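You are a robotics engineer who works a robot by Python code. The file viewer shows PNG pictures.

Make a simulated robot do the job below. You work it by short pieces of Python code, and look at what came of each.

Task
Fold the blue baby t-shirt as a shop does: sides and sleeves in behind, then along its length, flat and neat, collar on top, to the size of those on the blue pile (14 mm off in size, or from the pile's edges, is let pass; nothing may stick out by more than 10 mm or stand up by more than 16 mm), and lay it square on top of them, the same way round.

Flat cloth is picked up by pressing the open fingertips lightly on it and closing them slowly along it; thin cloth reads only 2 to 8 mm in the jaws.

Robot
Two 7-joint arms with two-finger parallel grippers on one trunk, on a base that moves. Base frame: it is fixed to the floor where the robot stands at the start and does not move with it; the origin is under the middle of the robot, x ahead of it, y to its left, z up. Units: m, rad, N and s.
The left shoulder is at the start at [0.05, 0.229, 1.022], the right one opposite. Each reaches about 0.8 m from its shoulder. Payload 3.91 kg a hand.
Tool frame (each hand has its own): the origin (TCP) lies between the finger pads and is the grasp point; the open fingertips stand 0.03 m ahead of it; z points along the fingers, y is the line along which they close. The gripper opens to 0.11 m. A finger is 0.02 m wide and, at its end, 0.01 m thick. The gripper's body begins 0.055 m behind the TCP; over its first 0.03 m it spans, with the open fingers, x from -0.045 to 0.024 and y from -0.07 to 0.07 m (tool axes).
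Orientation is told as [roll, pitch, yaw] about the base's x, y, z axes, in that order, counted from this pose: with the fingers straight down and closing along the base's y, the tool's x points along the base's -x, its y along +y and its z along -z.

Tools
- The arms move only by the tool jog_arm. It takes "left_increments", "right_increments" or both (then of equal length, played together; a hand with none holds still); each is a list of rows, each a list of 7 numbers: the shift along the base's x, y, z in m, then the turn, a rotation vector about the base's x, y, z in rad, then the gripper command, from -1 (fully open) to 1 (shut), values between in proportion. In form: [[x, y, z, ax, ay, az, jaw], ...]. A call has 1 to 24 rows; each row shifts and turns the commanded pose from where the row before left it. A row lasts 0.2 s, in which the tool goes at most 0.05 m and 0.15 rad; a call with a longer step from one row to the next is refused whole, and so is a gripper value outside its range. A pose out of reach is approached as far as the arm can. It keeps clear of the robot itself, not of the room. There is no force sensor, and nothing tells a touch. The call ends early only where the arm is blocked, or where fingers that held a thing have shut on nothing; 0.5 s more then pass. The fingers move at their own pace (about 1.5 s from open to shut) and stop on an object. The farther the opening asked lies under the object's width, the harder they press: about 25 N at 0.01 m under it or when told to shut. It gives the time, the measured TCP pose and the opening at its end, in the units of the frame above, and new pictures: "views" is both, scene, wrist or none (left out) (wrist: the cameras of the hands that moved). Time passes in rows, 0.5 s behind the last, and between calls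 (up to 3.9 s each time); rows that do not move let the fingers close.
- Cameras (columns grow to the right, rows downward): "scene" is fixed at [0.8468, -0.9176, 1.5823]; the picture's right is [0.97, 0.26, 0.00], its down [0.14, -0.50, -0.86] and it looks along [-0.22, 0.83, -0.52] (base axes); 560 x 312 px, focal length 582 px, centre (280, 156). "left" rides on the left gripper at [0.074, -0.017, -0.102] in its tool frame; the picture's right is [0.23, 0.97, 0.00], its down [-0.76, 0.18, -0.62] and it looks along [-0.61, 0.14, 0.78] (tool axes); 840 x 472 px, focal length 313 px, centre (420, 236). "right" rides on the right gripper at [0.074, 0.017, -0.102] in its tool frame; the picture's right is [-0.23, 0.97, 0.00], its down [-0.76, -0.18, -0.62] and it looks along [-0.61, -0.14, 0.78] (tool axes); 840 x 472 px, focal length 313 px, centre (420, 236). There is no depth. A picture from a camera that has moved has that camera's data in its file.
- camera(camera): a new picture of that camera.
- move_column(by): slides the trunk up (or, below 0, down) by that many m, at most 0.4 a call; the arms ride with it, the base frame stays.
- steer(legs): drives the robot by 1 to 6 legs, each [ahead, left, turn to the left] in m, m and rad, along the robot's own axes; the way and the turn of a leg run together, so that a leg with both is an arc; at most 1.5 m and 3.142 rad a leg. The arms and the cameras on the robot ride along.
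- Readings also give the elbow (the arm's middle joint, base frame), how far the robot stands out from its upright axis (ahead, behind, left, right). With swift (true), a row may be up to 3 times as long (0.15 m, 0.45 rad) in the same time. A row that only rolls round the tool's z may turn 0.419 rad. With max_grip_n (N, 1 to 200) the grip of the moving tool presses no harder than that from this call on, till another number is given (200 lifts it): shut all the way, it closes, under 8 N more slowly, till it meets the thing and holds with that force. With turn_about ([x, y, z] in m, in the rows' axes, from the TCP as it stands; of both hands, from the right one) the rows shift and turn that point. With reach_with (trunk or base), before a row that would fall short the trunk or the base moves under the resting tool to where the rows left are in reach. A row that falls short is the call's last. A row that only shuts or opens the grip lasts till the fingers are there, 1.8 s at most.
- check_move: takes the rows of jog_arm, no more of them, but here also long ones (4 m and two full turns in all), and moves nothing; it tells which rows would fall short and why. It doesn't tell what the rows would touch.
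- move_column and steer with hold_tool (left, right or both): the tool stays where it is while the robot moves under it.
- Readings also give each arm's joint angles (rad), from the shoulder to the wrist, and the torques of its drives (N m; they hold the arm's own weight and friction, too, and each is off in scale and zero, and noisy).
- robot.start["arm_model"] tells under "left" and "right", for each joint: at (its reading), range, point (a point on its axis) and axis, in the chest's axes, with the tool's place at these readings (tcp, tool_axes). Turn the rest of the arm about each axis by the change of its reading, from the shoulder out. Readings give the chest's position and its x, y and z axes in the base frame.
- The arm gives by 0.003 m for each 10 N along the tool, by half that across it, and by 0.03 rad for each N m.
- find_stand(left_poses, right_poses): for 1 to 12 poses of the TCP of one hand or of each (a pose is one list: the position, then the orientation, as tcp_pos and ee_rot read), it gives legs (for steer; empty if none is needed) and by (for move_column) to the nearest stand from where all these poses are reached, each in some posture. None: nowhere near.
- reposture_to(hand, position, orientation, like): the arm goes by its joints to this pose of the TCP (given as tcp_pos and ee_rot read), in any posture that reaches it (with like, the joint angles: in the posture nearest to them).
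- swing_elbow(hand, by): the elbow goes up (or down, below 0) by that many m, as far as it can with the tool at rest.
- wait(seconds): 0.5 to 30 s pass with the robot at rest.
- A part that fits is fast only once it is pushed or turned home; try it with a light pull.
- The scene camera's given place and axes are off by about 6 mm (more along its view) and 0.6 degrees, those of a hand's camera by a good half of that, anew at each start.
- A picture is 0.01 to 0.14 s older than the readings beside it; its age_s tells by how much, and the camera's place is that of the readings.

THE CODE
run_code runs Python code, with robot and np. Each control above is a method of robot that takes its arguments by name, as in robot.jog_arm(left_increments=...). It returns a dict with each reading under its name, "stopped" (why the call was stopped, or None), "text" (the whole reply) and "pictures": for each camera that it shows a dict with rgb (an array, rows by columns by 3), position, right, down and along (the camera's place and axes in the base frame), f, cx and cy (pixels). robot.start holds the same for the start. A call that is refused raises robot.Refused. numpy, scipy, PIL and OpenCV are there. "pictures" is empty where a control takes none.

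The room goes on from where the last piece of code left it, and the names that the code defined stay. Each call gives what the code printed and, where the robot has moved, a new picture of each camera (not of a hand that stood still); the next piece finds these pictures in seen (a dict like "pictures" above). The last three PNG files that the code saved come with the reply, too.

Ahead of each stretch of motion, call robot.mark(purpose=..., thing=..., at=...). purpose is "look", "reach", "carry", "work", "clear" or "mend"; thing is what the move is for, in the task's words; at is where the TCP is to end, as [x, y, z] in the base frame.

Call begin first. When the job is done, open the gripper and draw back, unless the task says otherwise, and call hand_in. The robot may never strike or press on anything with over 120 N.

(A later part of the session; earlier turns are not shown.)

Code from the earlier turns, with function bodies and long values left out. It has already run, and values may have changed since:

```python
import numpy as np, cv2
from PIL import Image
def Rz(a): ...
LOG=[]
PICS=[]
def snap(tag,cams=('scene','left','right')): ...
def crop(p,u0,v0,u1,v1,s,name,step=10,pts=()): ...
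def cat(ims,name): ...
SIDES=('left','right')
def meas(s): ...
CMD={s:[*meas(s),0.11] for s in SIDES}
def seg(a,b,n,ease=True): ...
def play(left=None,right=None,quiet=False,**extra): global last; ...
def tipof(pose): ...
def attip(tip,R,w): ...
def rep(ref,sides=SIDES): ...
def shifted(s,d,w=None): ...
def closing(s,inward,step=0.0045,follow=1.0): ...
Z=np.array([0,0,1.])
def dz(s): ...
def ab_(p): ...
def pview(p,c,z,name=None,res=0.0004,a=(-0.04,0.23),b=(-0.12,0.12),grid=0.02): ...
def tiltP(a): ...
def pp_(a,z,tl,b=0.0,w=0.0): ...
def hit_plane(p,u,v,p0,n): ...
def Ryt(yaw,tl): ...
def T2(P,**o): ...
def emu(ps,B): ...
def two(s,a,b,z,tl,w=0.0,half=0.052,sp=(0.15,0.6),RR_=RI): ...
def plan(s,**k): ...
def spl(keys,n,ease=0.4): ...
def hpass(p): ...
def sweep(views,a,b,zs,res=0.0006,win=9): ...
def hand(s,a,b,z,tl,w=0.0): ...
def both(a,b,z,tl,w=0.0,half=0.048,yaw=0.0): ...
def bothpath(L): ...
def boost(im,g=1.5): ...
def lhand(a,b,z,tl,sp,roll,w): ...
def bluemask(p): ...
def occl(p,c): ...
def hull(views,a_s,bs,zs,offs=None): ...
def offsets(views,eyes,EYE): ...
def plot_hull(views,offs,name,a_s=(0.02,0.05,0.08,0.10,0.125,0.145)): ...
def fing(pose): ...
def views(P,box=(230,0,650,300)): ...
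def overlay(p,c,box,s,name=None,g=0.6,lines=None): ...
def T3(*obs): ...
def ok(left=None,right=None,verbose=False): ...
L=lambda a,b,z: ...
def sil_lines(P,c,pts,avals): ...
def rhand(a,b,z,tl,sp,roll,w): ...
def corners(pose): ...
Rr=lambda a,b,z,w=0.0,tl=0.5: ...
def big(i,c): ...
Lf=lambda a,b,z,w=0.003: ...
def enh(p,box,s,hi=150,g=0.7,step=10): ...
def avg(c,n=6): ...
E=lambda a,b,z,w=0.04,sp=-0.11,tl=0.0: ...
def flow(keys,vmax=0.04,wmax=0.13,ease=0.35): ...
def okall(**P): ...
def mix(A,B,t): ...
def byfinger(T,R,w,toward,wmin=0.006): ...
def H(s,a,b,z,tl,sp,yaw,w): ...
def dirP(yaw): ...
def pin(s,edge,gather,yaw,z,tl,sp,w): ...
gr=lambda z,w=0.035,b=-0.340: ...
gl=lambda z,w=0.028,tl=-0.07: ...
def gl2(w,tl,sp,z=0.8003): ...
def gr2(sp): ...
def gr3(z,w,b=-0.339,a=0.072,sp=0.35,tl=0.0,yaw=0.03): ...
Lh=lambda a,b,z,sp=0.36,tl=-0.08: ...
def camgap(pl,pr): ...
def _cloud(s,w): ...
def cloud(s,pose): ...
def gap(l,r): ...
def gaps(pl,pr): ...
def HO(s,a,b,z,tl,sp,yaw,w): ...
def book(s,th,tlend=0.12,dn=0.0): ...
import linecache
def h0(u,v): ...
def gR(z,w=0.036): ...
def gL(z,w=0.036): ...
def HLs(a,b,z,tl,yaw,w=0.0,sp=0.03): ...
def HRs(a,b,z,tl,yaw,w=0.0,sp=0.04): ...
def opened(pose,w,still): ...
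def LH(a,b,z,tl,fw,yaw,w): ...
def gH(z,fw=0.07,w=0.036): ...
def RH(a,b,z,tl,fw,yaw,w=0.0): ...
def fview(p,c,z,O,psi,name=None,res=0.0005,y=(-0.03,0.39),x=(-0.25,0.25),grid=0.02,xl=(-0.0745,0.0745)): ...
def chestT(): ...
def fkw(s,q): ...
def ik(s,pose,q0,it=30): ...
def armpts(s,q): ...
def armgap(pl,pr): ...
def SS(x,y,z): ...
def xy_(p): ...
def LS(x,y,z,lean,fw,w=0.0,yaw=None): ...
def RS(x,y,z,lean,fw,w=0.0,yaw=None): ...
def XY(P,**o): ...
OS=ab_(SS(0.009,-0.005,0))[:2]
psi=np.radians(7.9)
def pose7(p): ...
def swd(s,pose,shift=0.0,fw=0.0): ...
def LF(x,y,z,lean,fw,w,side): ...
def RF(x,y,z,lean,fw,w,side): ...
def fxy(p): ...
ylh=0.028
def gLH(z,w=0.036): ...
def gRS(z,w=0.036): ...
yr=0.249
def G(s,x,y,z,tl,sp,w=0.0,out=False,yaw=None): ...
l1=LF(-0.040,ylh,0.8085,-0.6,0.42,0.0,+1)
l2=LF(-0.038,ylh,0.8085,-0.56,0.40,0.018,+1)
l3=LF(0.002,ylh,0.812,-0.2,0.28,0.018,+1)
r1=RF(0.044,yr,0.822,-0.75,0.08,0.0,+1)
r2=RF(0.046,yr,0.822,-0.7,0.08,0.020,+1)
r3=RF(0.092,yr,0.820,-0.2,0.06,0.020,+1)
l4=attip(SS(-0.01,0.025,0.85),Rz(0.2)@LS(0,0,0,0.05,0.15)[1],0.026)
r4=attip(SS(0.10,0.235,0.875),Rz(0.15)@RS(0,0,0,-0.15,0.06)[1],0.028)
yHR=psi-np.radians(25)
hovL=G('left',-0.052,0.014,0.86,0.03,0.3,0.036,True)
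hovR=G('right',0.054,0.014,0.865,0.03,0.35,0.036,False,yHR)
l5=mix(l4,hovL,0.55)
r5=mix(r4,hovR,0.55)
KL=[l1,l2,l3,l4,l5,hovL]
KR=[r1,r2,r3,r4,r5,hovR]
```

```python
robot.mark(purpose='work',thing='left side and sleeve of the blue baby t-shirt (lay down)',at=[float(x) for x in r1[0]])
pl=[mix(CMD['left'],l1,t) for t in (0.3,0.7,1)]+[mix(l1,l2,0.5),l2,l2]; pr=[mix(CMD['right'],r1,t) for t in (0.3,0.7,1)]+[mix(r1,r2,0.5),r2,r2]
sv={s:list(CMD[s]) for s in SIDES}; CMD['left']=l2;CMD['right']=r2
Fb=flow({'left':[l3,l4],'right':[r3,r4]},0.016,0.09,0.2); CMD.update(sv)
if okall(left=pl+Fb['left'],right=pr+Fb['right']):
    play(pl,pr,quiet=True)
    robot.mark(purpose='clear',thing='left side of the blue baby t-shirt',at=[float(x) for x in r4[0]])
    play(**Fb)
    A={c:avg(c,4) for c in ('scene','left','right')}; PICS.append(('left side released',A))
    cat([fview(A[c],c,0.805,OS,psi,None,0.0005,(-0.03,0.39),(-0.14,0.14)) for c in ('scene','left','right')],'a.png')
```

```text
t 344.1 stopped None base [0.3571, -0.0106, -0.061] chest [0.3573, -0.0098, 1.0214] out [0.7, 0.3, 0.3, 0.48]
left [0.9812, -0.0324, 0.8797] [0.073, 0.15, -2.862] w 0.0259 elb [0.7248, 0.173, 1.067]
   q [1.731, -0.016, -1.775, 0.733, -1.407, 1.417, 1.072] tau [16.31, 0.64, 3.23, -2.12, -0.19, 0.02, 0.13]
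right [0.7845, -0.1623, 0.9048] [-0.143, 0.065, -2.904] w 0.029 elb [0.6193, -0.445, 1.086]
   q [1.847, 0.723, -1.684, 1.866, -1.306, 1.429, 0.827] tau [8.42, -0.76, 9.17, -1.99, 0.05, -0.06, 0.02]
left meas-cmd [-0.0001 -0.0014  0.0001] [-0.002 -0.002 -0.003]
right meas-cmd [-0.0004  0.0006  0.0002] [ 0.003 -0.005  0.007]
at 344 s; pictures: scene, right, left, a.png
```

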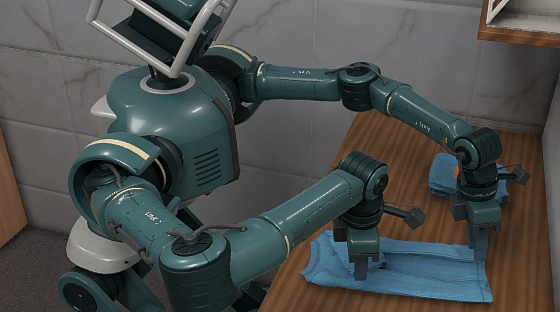

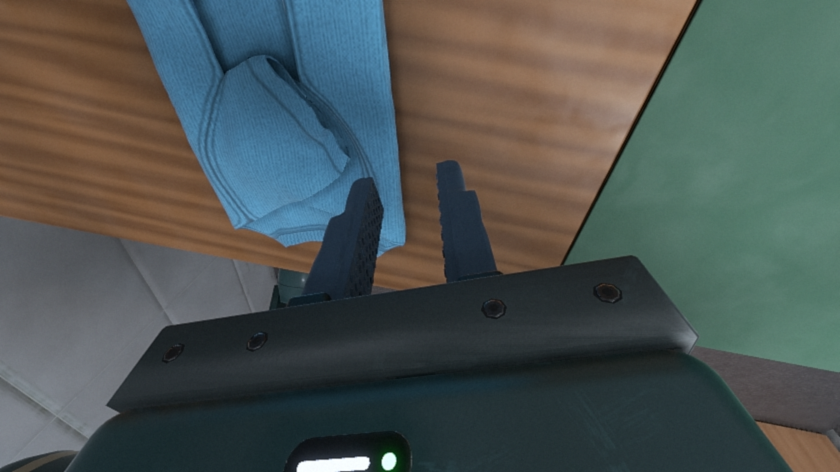

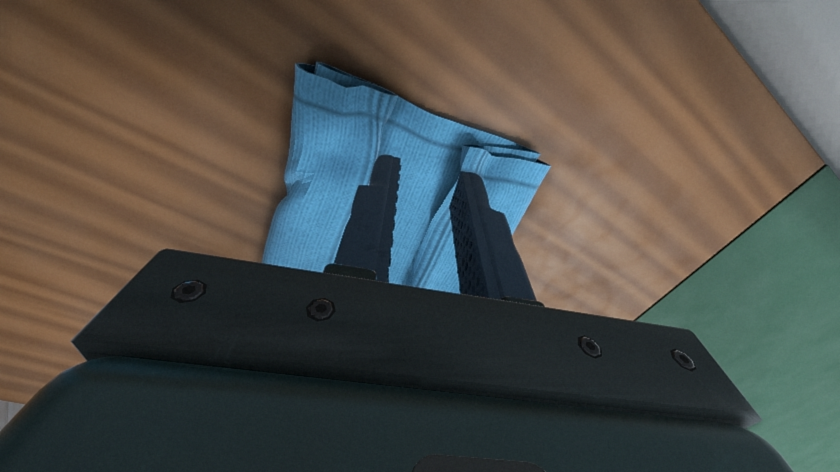

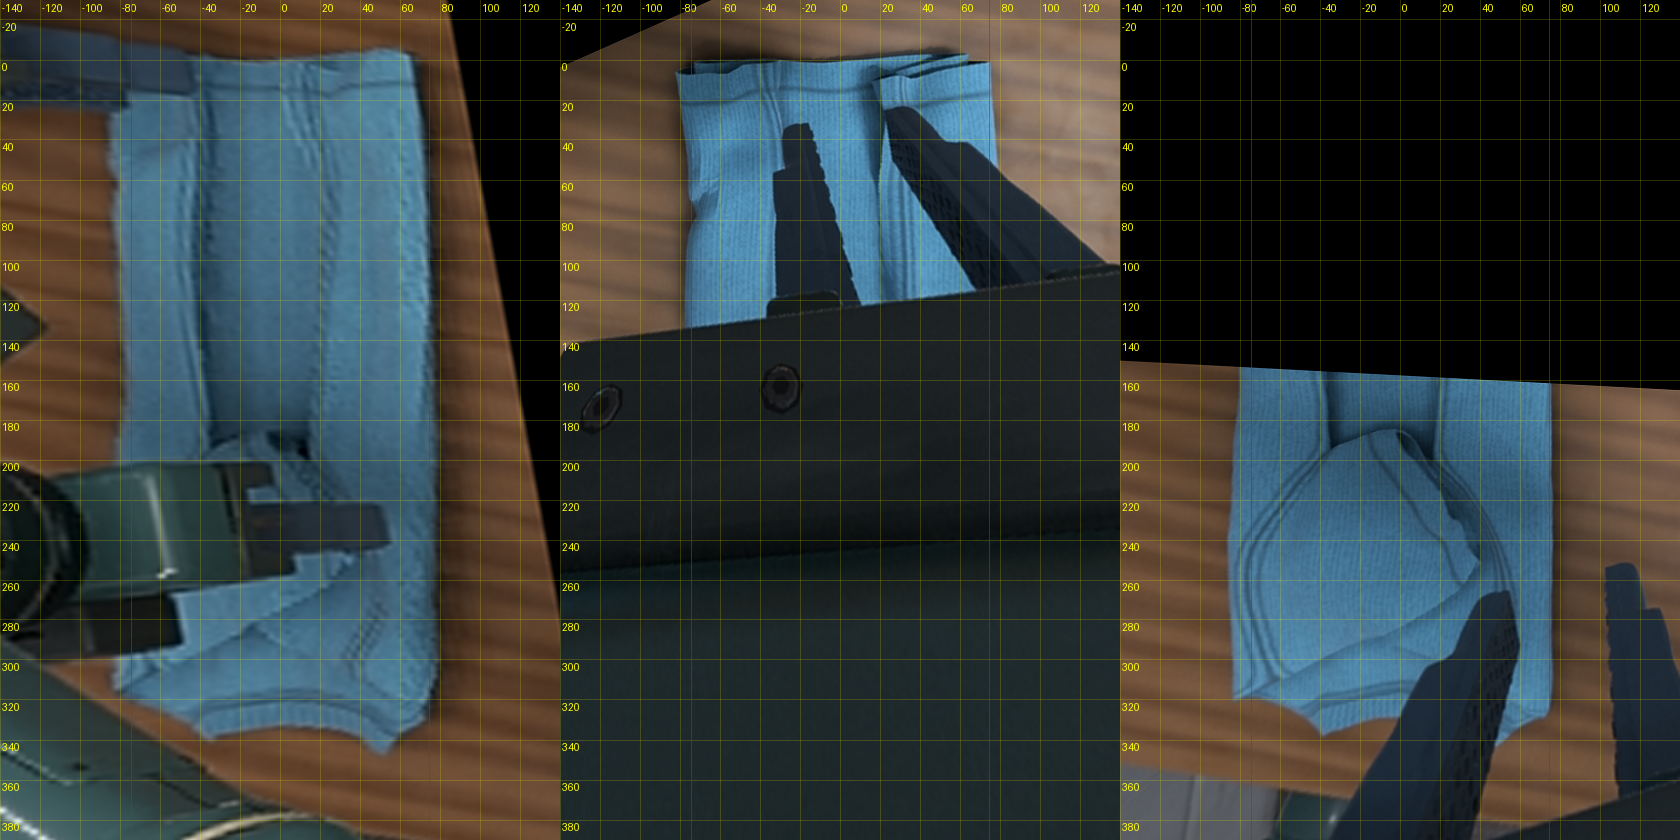

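```python
F=flow({'left':[l5,hovL],'right':[r5,hovR]},0.035,0.13)
g=gaps(F['left'],F['right']);print(len(g),g)
if g.min()>0.03 and okall(**F):
    robot.mark(purpose='reach',thing='hem of the blue baby t-shirt',at=[float(x) for x in hovR[0]-Z*0.06])
    play(**F)
    A={c:avg(c,4) for c in ('scene','left','right')}; PICS.append(('above hem 2',A))
    cat([fview(A[c],c,0.805,OS,psi,None,0.0005,(-0.03,0.39),(-0.14,0.14)) for c in ('scene','left','right')],'a.png')
```

```text
12 [0.079 0.074 0.069 0.065 0.062 0.06  0.058 0.058 0.058 0.059 0.062 0.061]
t 347.0 stopped None base [0.3571, -0.0106, -0.061] chest [0.3573, -0.01, 1.0204] out [0.7, 0.3, 0.33, 0.32]
left [0.9924, 0.018, 0.889] [0.032, -0.295, -1.503] w 0.0347 elb [0.7289, 0.2329, 1.058]
   q [1.7, 0.182, -1.682, 0.756, -1.211, 1.389, 2.257] tau [16.69, -0.08, 3.77, -2.11, 0.21, 0.15, 0.06]
right [0.9976, -0.1037, 0.892] [0.03, 0.356, -1.907] w 0.035 elb [0.6989, -0.291, 1.0448]
   q [1.649, 0.164, -1.548, 0.728, -1.332, 1.368, -0.737] tau [13.03, 0.38, 6.05, 0.21, 0.09, -0.22, 0.07]
left meas-cmd [ 0.0003 -0.0017  0.0004] [ 0.005 -0.    -0.003]
right meas-cmd [-0.0002  0.0004 -0.0012] [ 0.006 -0.     0.01 ]
at 347 s; pictures: scene, right, left, a.png
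```

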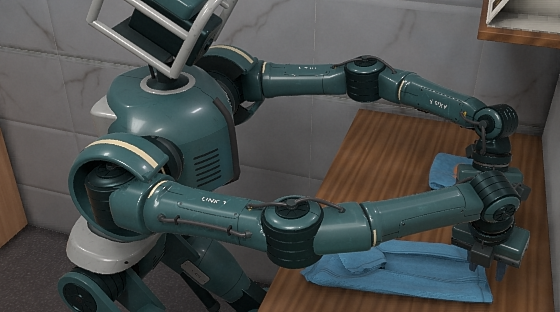

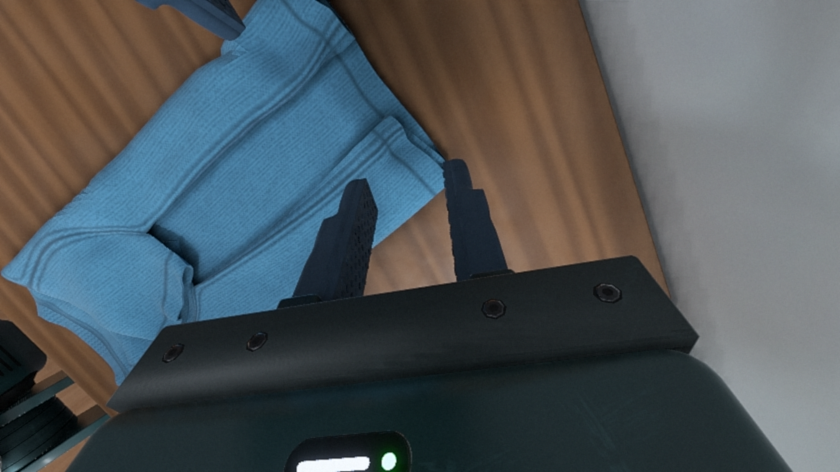

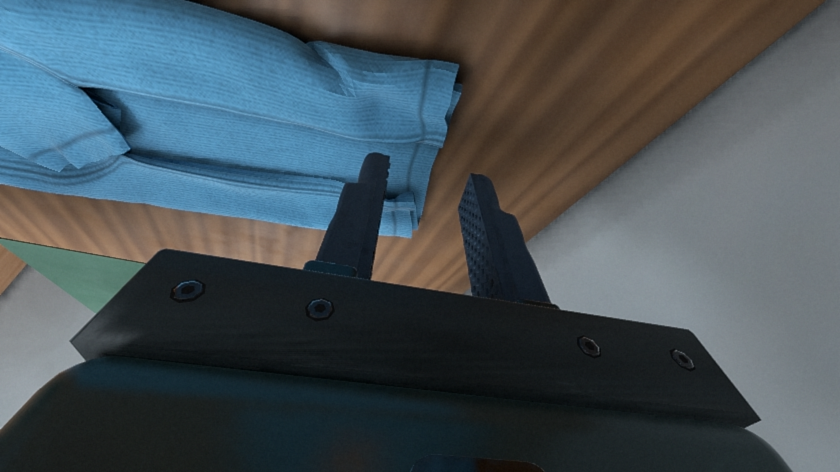

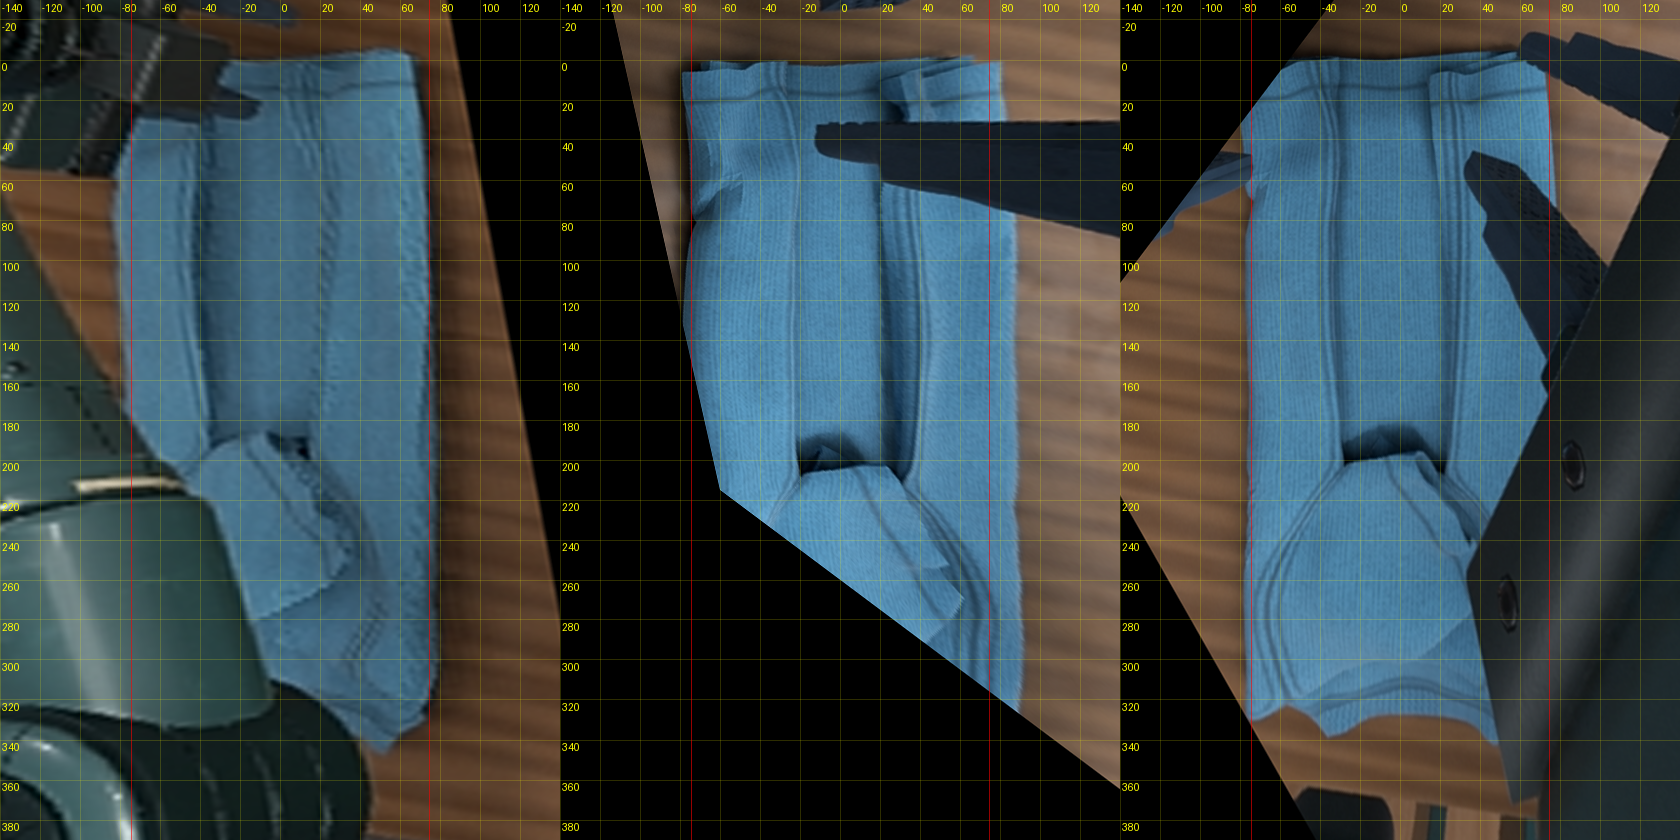

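```python
def GP(s,x,y,z,tl,sp,w,out=False,yaw=None,inward=-1):
    """inner finger's tip at SS(x,y,z); inward=-1: inner finger is on the -dir(yaw) side"""
    yaw=psi if yaw is None else yaw
    return byfinger(SS(x,y,z),G(s,0,0,0,tl,sp,w,out,yaw)[1],w,inward*dirP(yaw),0.004)
gl=GP('left',-0.054,0.033,0.80,-0.05,0.24,0.036,True)
print('L',swd('left',gl),fxy(gl))
for dy in (25,32):
    for sp in (0.25,0.3,0.35):
        for tl in (-0.03,-0.06):
            yw=psi-np.radians(dy)
            gr=GP('right',0.046,0.030,0.802,tl,sp,0.036,False,yw)
            print(dy,sp,tl,'swd %.3f gap %.3f'%(swd('right',gr),gap(gl,gr)),ok(right=[gr]))
print(fxy(gr))
```

```text
L 0.6018200117135731 [array([-0.054,  0.033,  0.8  ]), array([-0.054 , -0.0129,  0.7977])]
25 0.25 -0.03 swd 0.608 gap 0.049 True
25 0.25 -0.06 swd 0.613 gap 0.051 True
25 0.3 -0.03 swd 0.603 gap 0.056 True
25 0.3 -0.06 swd 0.608 gap 0.058 True
25 0.35 -0.03 swd 0.598 gap 0.062 True
25 0.35 -0.06 swd 0.603 gap 0.063 True
32 0.25 -0.03 swd 0.600 gap 0.049 True
32 0.25 -0.06 swd 0.605 gap 0.051 True
32 0.3 -0.03 swd 0.594 gap 0.053 True
32 0.3 -0.06 swd 0.599 gap 0.054 True
32 0.35 -0.03 swd 0.588 gap 0.057 True
32 0.35 -0.06 swd 0.593 gap 0.058 True
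[array([0.046, 0.03 , 0.802]), array([ 0.0703, -0.0089,  0.7992])]
at 347 s; pictures: scene
```

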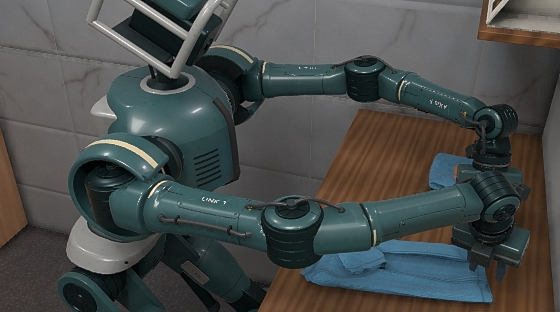

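```python
yHR=psi-np.radians(25)
gl=lambda z: GP('left',-0.052,0.033,z,-0.05,0.22,0.038,True)
gr=lambda z: GP('right',0.045,0.031,z,-0.05,0.26,0.040,False,yHR)
F=flow({'left':[gl(0.83),gl(0.818)],'right':[gr(0.832),gr(0.82)]},0.016,0.05)
F['left']+=seg(gl(0.818),gl(0.8025),4);F['right']+=seg(gr(0.82),gr(0.8055),4)
g=gaps(F['left'],F['right']);print(g,swd('left',gl(0.80)),swd('right',gr(0.80)))
if g.min()>0.025 and okall(left=F['left']+[gl(0.797)],right=F['right']+[gr(0.799)]):
    play(**F); ref=last; rep(ref)
    P=snap('on hem 2')
    cat([crop(P['left'],300,60,540,290,4,None,0),crop(P['right'],290,40,530,270,4,None,0)],'a.png')
```

```text
[0.058 0.053 0.047 0.047 0.047 0.047 0.047 0.047] 0.6048684874832312 0.6113725846269293
t 349.0 stopped None base [0.3571, -0.0106, -0.061] chest [0.3568, -0.0099, 1.0207] out [0.71, 0.3, 0.3, 0.3]
left [0.9989, 0.0167, 0.8331] [-0.049, -0.222, -1.482] w 0.0378 elb [0.7288, 0.1782, 1.026]
   q [1.595, 0.003, -1.714, 0.422, -1.216, 1.461, 2.114] tau [14.51, 0.23, 1.19, -1.17, -0.15, 0.4, 0.12]
right [1.0057, -0.1027, 0.8345] [-0.051, 0.26, -1.932] w 0.0409 elb [0.702, -0.2038, 1.0191]
   q [1.566, -0.117, -1.573, 0.185, -1.326, 1.461, -0.99] tau [11.99, 0.17, 1.73, 0.27, 0.09, 0.06, 0.02]
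left meas-cmd [-0.0007 -0.0013  0.0026] [-0.002 -0.002 -0.002]
right meas-cmd [-0.0009  0.0009  0.0013] [ 0.    -0.001  0.008]
left tip z cmd 0.8013 meas 0.8039 d [-0.0007 -0.0013  0.0026] Fz -0.0 [14.51, 0.23, 1.19, -1.17, -0.15, 0.4, 0.12] w 0.0378
right tip z cmd 0.8043 meas 0.8055 d [-0.0009  0.0009  0.0013] Fz -0.0 [11.99, 0.17, 1.73, 0.27, 0.09, 0.06, 0.02] w 0.0409
at 349 s; pictures: scene, right, left, a.png
```

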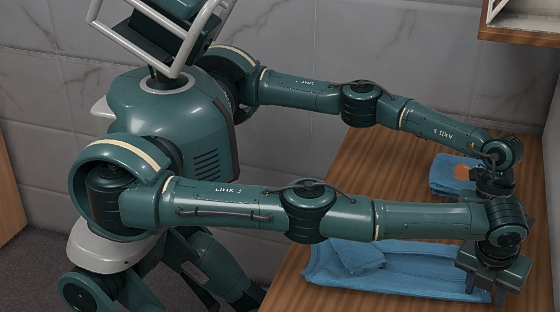

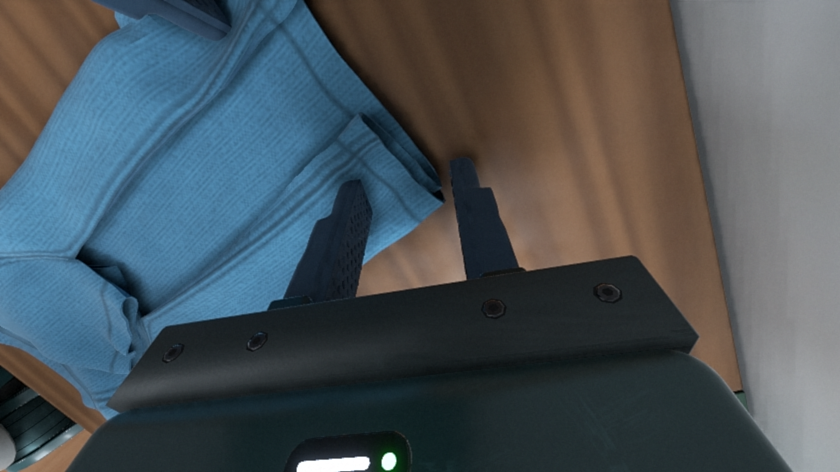

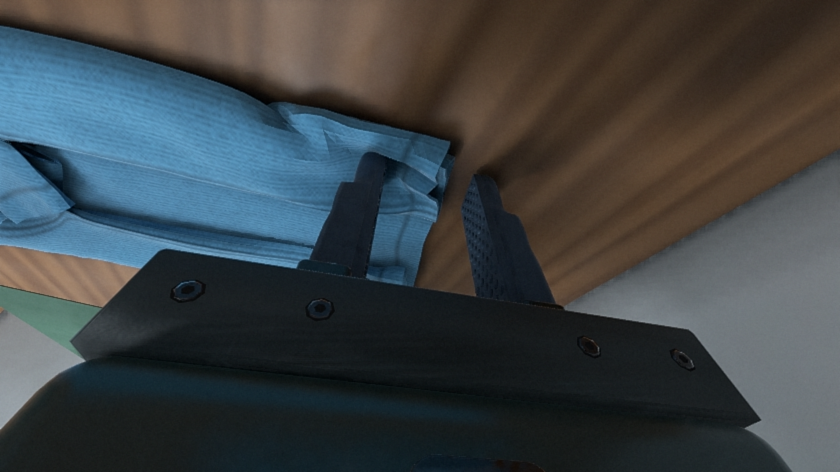

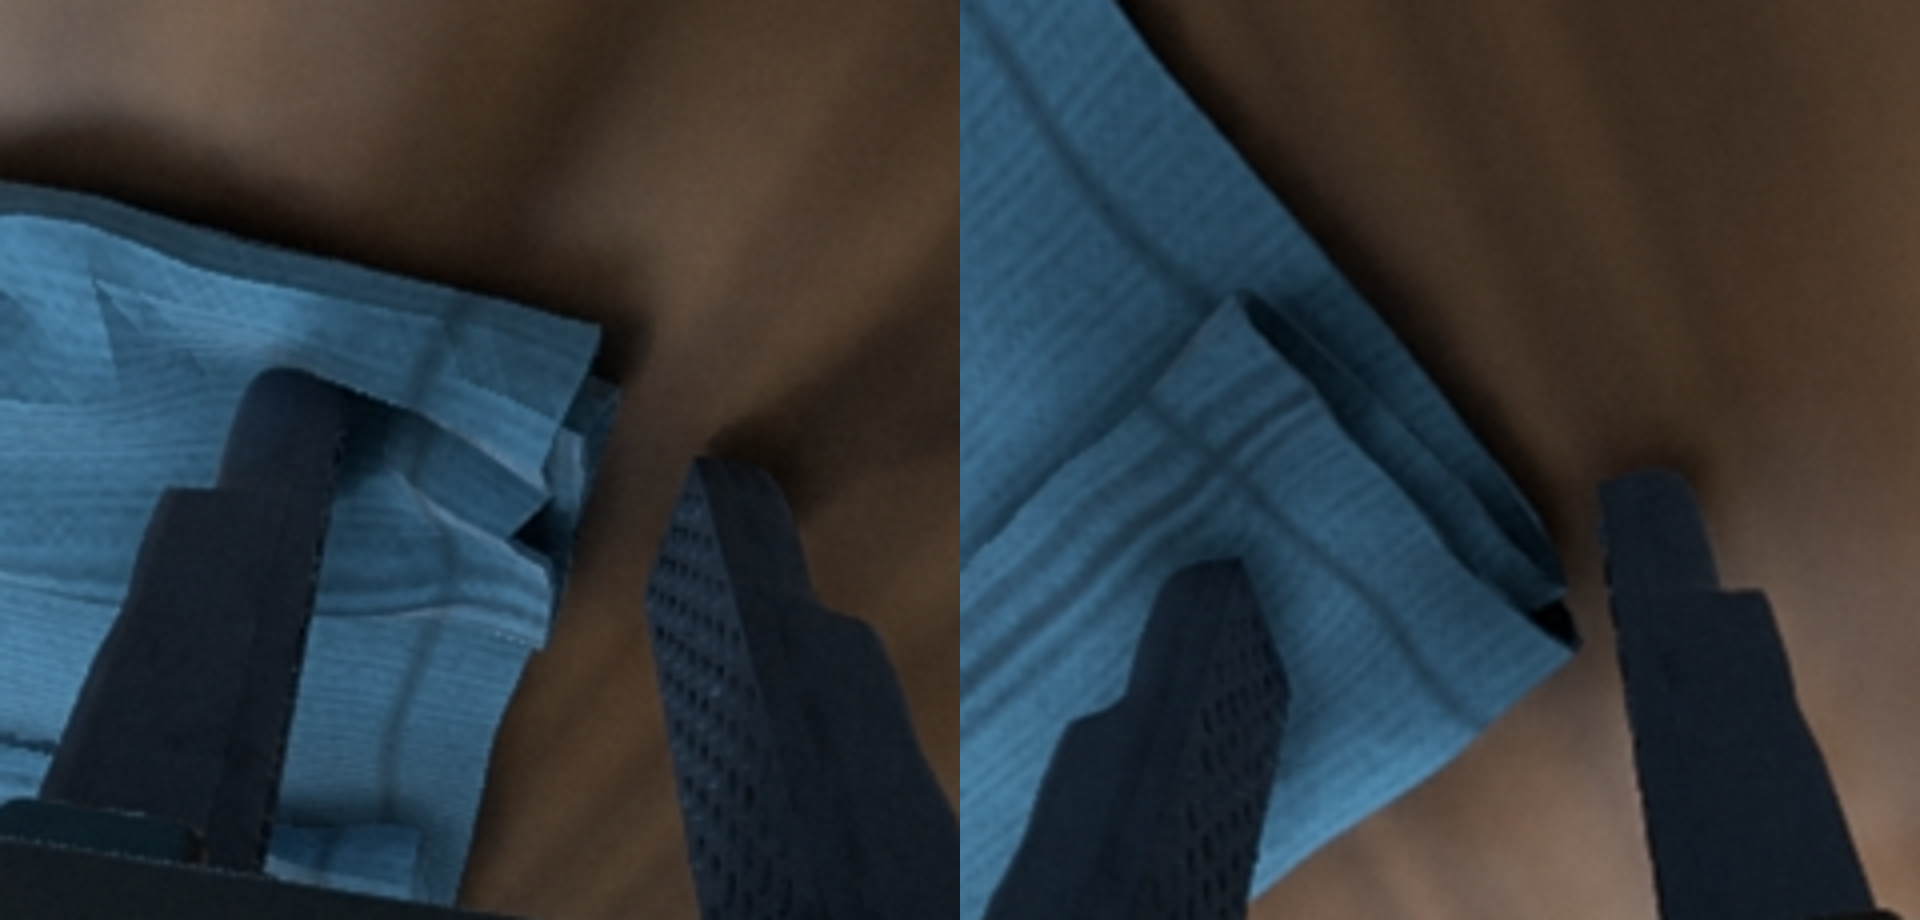

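```python
play([shifted('left',-Z*0.0015)],[shifted('right',-Z*0.002)],quiet=True); rep(ref)
if dz('left')>0.003 and dz('right')>0.0025:
    pl=closing('left',-dirP(psi));pr=closing('right',-dirP(yHR))
    n=max(len(pl),len(pr)); pl=pl+[pl[-1]]*(n-len(pl)); pr=pr+[pr[-1]]*(n-len(pr))
    play(pl,pr,quiet=True); rep(ref)
    P=snap('pinch hem 2')
    cat([crop(P['left'],300,60,540,290,4,None,0),crop(P['right'],290,40,530,270,4,None,0)],'a.png')
    for s in SIDES: print(s,xy_(tipof(meas(s))))
```

```text
left tip z cmd 0.7998 meas 0.8038 d [-0.001  -0.0013  0.004 ] Fz 1.3 [13.49, -0.01, 1.08, -1.39, -0.1, 0.51, 0.05] w 0.0374
right tip z cmd 0.8023 meas 0.8048 d [-0.0013  0.0007  0.0025] Fz 3.1 [10.31, 0.17, 0.95, 0.33, -0.05, 0.25, -0.03] w 0.0409
at 350 s; pictures: scene
```

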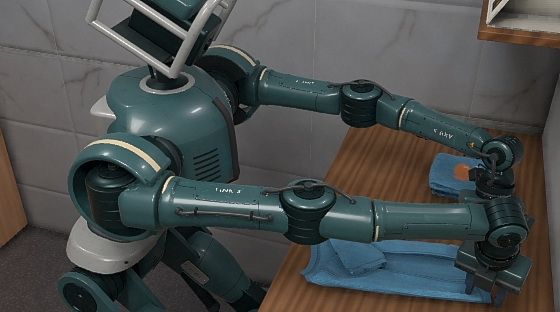

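```python
pl=closing('left',-dirP(psi));pr=closing('right',-dirP(yHR))
for p in pr: p[0]=p[0]-Z*0.0006
n=max(len(pl),len(pr)); pl=pl+[pl[-1]]*(n-len(pl)); pr=pr+[pr[-1]]*(n-len(pr))
play(pl,pr,quiet=True); rep(ref)
P=snap('pinch hem 2')
cat([crop(P['left'],300,60,540,290,4,None,0),crop(P['right'],290,40,530,270,4,None,0)],'a.png')
for s in SIDES: print(s,xy_(tipof(meas(s))))
```

```text
left tip z cmd 0.7998 meas 0.8038 d [ 0.0007 -0.002   0.004 ] Fz -0.1 [13.59, -0.5, 1.89, -1.09, 0.1, 0.51, 0.13] w 0.008
right tip z cmd 0.8017 meas 0.8057 d [-0.0001  0.0004  0.004 ] Fz 1.3 [9.6, -0.85, 3.24, 0.26, 0.14, 0.33, 0.03] w 0.0059
left [-0.0499  0.0249  0.8038]
right [0.0476 0.0241 0.8057]
at 360 s; pictures: scene, right, left, a.png
```

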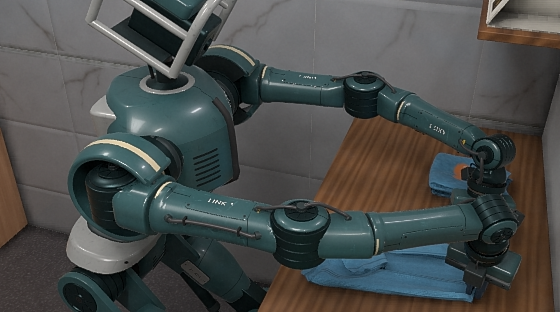

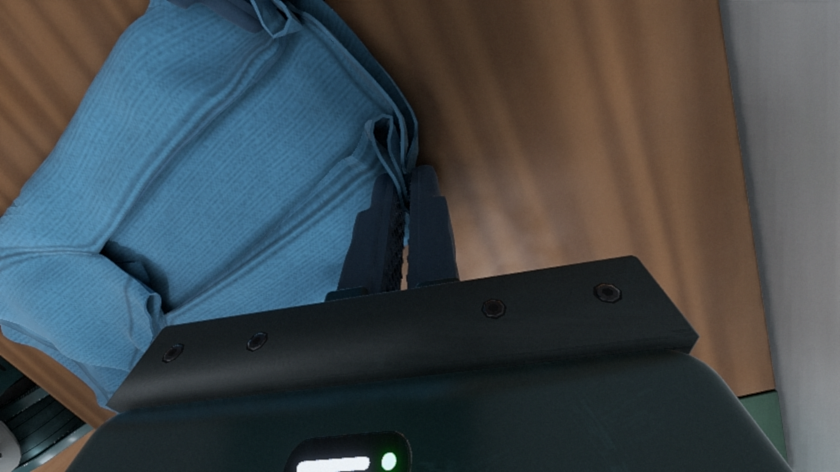

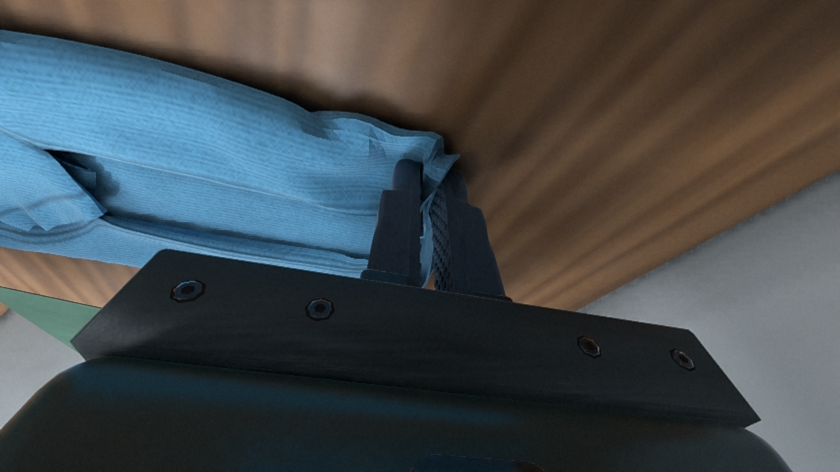

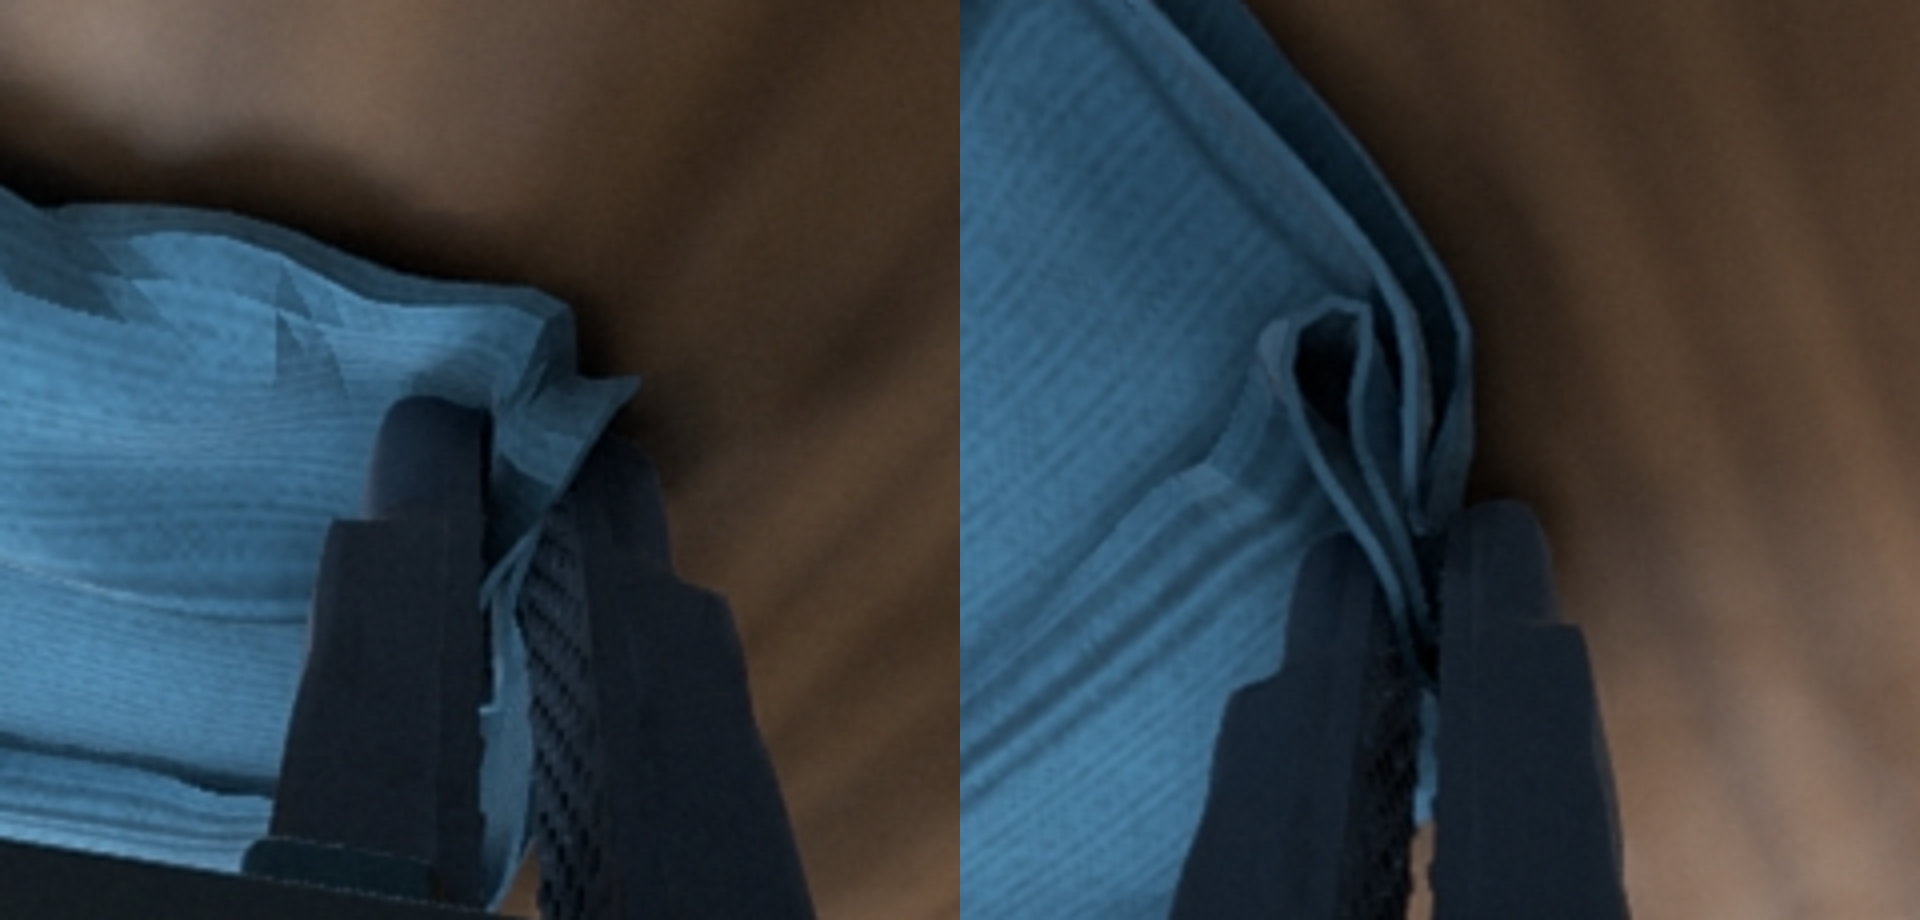

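```python
def hemkeys(tlend=0.42,yawR=20,yawL=-8,n=12,thend=2.80):
    KL=[];KR=[]
    for i in range(1,n+1):
        t=i/n;th=thend*t
        r_=np.interp(th,[0,0.6,1.57,2.3,2.95],[0.1495,0.1445,0.129,0.119,0.117])
        y=0.174-r_*np.cos(th);z=0.807+r_*np.sin(th)
        tl=-0.05+(tlend+0.05)*t
        u=np.clip((t-0.15)/0.7,0,1)
        KL.append(G('left',-0.0505,y,z-0.003,tl,0.22+0.05*min(1,3*t),0.0,True,psi+np.radians(yawL*u)))
        KR.append(G('right',0.0485,y,z,tl,0.26+0.06*min(1,3*t),0.0,False,psi+np.radians(-25+(25+yawR)*u)))
    return KL,KR
for tlend in (0.3,0.42,0.5):
    KL,KR=hemkeys(tlend)
    fl=G('left',-0.0505,0.2925,0.825,tlend,0.27,0.0,True,psi+np.radians(-8));fr=G('right',0.0485,0.2925,0.828,tlend,0.32,0.0,False,psi+np.radians(20))
    bl=G('left',-0.0505,0.335,0.826,tlend-0.25,0.27,0.02,True,psi+np.radians(-4));br=G('right',0.0485,0.335,0.829,tlend-0.25,0.32,0.02,False,psi+np.radians(10))
    print(tlend,gaps(KL+[fl,bl],KR+[fr,br]),armgap(KL+[fl,bl],KR+[fr,br]),swd('left',fl),swd('right',fr),ok(left=KL+[fl,bl],right=KR+[fr,br]))
```

```text
left hand would fall short: row 14 (row 14: joint 6, 7 at its end (1 is at the shoulder); short by 0.029 m and 0.209 rad; another posture of the arm reaches the last pose; with reach_with the robot looks for a place from which the rows are in reach)
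0.3 [0.041 0.042 0.042 0.042 0.04  0.039 0.04  0.042 0.046 0.051 0.053 0.055 0.055 0.037] (array([0.143, 0.144, 0.147, 0.15 , 0.15 , 0.152, 0.153, 0.155, 0.157, 0.159, 0.161, 0.162, 0.162, 0.152]), array([ 1.87,  0.51, -1.79,  2.25, -1.52,  1.1 ,  3.36]), array([ 1.6 ,  0.84, -1.55,  2.24, -1.41,  1.29, -0.51])) 0.2895213109608692 0.3070013643263188 False
left hand would fall short: row 14 (row 14: joint 6, 7 at its end (1 is at the shoulder); short by 0.026 m and 0.175 rad; another posture of the arm reaches the last pose; with reach_with the robot looks for a place from which the rows are in reach)
0.42 [0.04  0.041 0.041 0.041 0.039 0.04  0.042 0.045 0.051 0.057 0.061 0.064 0.064 0.042] (array([0.143, 0.144, 0.146, 0.149, 0.15 , 0.152, 0.154, 0.156, 0.159, 0.163, 0.165, 0.166, 0.166, 0.154]), array([ 1.9 ,  0.49, -1.82,  2.33, -1.67,  1.11,  3.49]), array([ 1.61,  0.89, -1.56,  2.33, -1.53,  1.23, -0.47])) 0.2694936997225407 0.2845905994177258 False
left hand would fall short: row 14 (row 14: joint 6, 7 at its end (1 is at the shoulder); short by 0.025 m and 0.175 rad; another posture of the arm reaches the last pose; with reach_with the robot looks for a place from which the rows are in reach)
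0.5 [0.04  0.04  0.04  0.041 0.039 0.04  0.043 0.047 0.054 0.062 0.066 0.07  0.07  0.045] (array([0.142, 0.143, 0.146, 0.149, 0.15 , 0.152, 0.154, 0.158, 0.161, 0.165, 0.168, 0.169, 0.169, 0.156]), array([ 1.92,  0.46, -1.83,  2.37, -1.77,  1.13,  3.58]), array([ 1.6 ,  0.92, -1.56,  2.39, -1.63,  1.19, -0.44])) 0.25726830184914357 0.2705804675301958 False
at 360 s; pictures: scene
```

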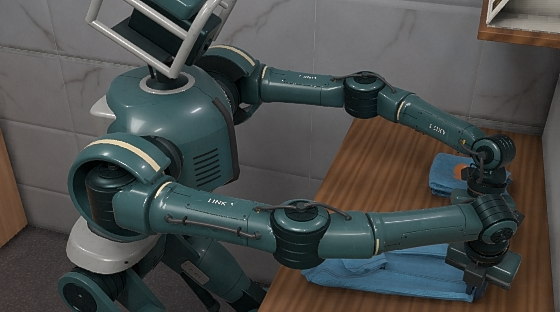

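```python
tlend=0.42
for yl_,yb in ((-12,-25),(-16,-30)):
    KL,KR=hemkeys(tlend,20,yl_)
    fl=G('left',-0.0505,0.2925,0.825,tlend,0.27,0.0,True,psi+np.radians(yl_));fr=G('right',0.0485,0.2925,0.828,tlend,0.32,0.0,False,psi+np.radians(20))
    bl=G('left',-0.053,0.335,0.826,0.1,0.27,0.02,True,psi+np.radians(yb));br=G('right',0.051,0.335,0.829,0.1,0.32,0.02,False,psi+np.radians(22))
    nl=G('left',-0.06,0.325,0.803,-0.04,0.25,0.04,True,psi+np.radians(-28));nr=G('right',0.06,0.325,0.805,-0.04,0.3,0.04,False,psi+np.radians(25))
    print(yl_,gaps([fl,bl,nl],[fr,br,nr]),armgap(KL+[fl],KR+[fr])[1],ok(left=KL+[fl,bl,nl],right=KR+[fr,br,nr]))
```

```text
-12 [0.066 0.04  0.036] [ 1.89  0.53 -1.87  2.36 -1.97  1.1   3.4 ] True
-16 [0.064 0.038 0.036] [ 1.86  0.56 -1.86  2.35 -1.95  1.08  3.3 ] True
at 360 s; pictures: scene
```

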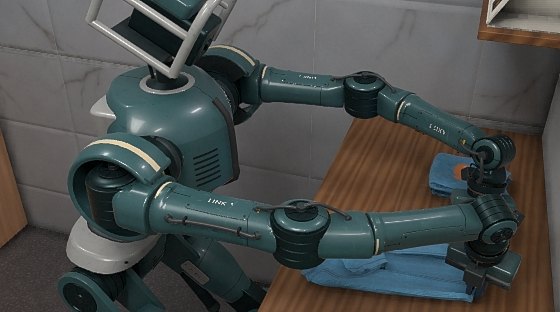

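```python
KL,KR=hemkeys(0.42,20,-14)
fl=G('left',-0.0505,0.289,0.828,0.42,0.27,0.0,True,psi+np.radians(-14));fr=G('right',0.0485,0.289,0.831,0.42,0.32,0.0,False,psi+np.radians(20))
F=flow({'left':KL+[fl],'right':KR+[fr]},0.02,0.07)
g=gaps(F['left'],F['right']);print(len(g),g.min())
if g.min()>0.03 and okall(**F):
    robot.mark(purpose='work',thing='blue baby t-shirt (fold along its length)',at=[float(x) for x in fr[0]])
    play(**F)
    A={c:avg(c,4) for c in ('scene','left','right')}; PICS.append(('hem over 2',A))
    cat([fview(A[c],c,0.81,OS,psi,None,0.0005,(0.1,0.39),(-0.14,0.14)) for c in ('scene','left','right')],'a.png')
```

```text
21 0.04
t 364.8 stopped None base [0.3571, -0.0106, -0.061] chest [0.3571, -0.0099, 1.0221] out [0.42, 0.3, 0.42, 0.52]
left [0.7089, -0.0048, 0.8547] [0.433, -0.244, -1.847] w 0.0038 elb [0.6808, 0.327, 0.894]
   q [1.07, 0.476, -1.105, 2.346, -2.18, 1.737, 2.998] tau [10.77, 0.34, 4.02, 0.36, -0.32, -0.1, 0.1]
right [0.7207, -0.1245, 0.8566] [0.44, 0.29, -0.997] w 0.0046 elb [0.5772, -0.4919, 1.0229]
   q [1.574, 0.942, -1.578, 2.292, -1.669, 1.054, -0.764] tau [6.8, -0.27, 8.24, 0.13, -0.04, -0.37, 0.06]
left meas-cmd [-0.0005 -0.002   0.0003] [0.002 0.    0.   ]
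right meas-cmd [-0.0003  0.0002 -0.0004] [-0.001 -0.001  0.01 ]
at 369 s; pictures: scene, right, left, a.png
```

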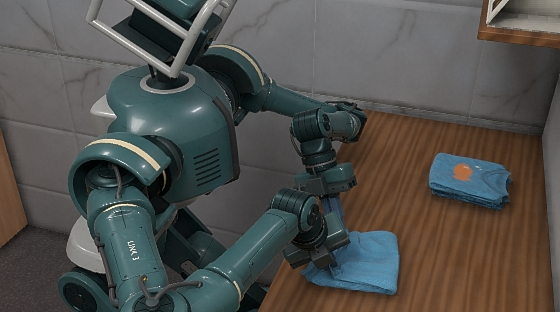

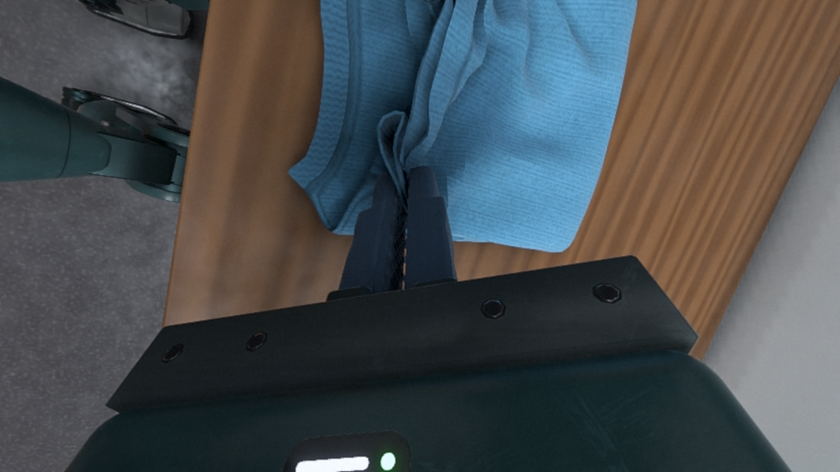

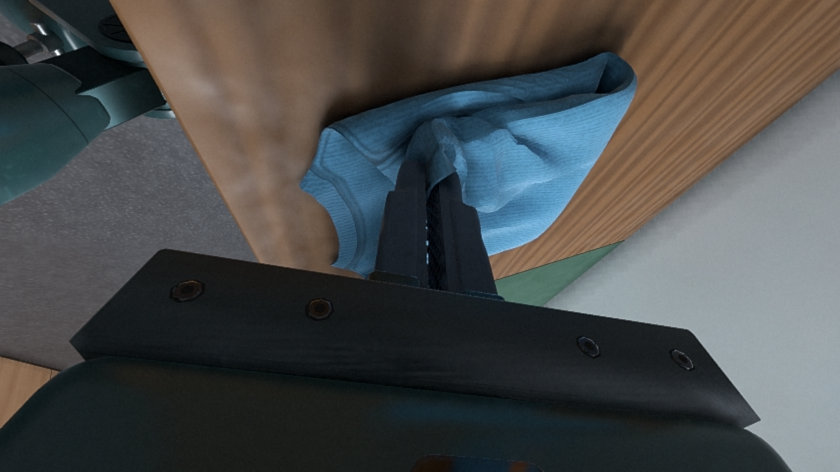

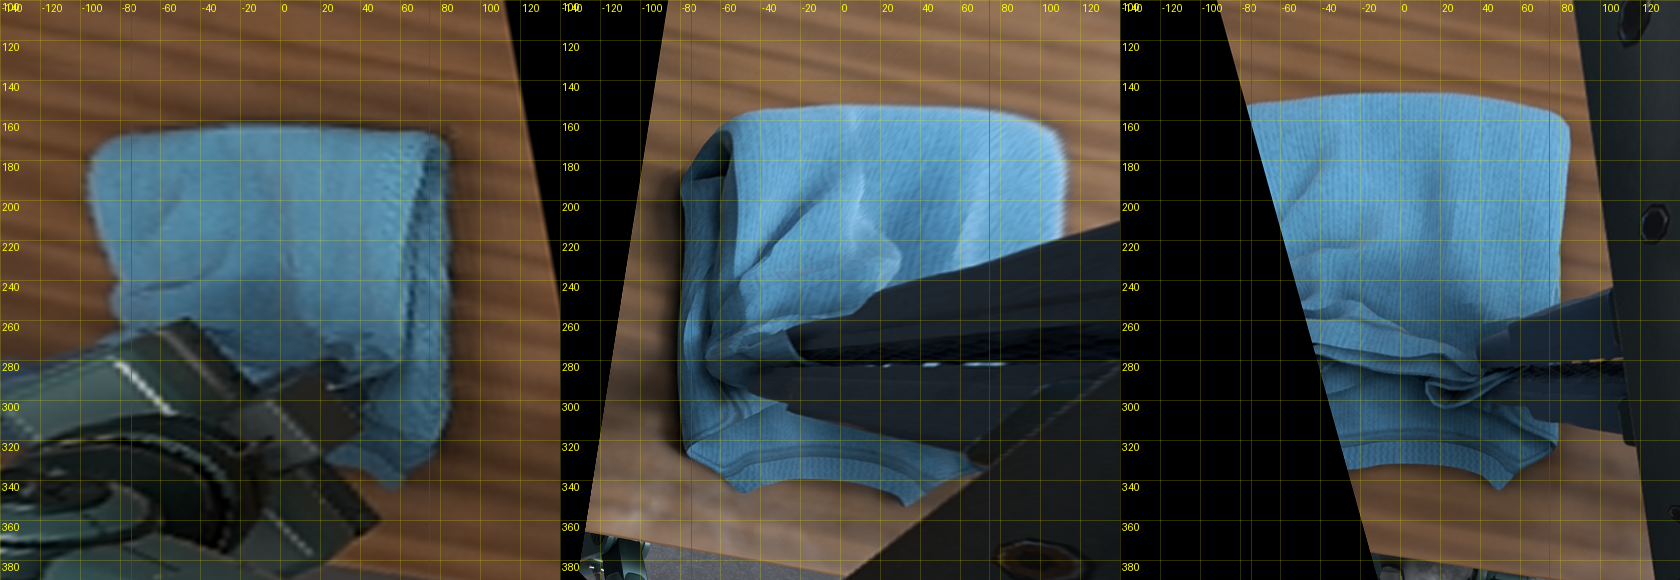

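```python
crop(A['left'],290,40,650,290,4,'a.png',20)
crop(A['right'],280,0,650,270,4,'b.png',20)
crop(A['scene'],295,215,410,305,10,'c.png',10)
```

```text
at 369 s; pictures: a.png, b.png, c.png
```

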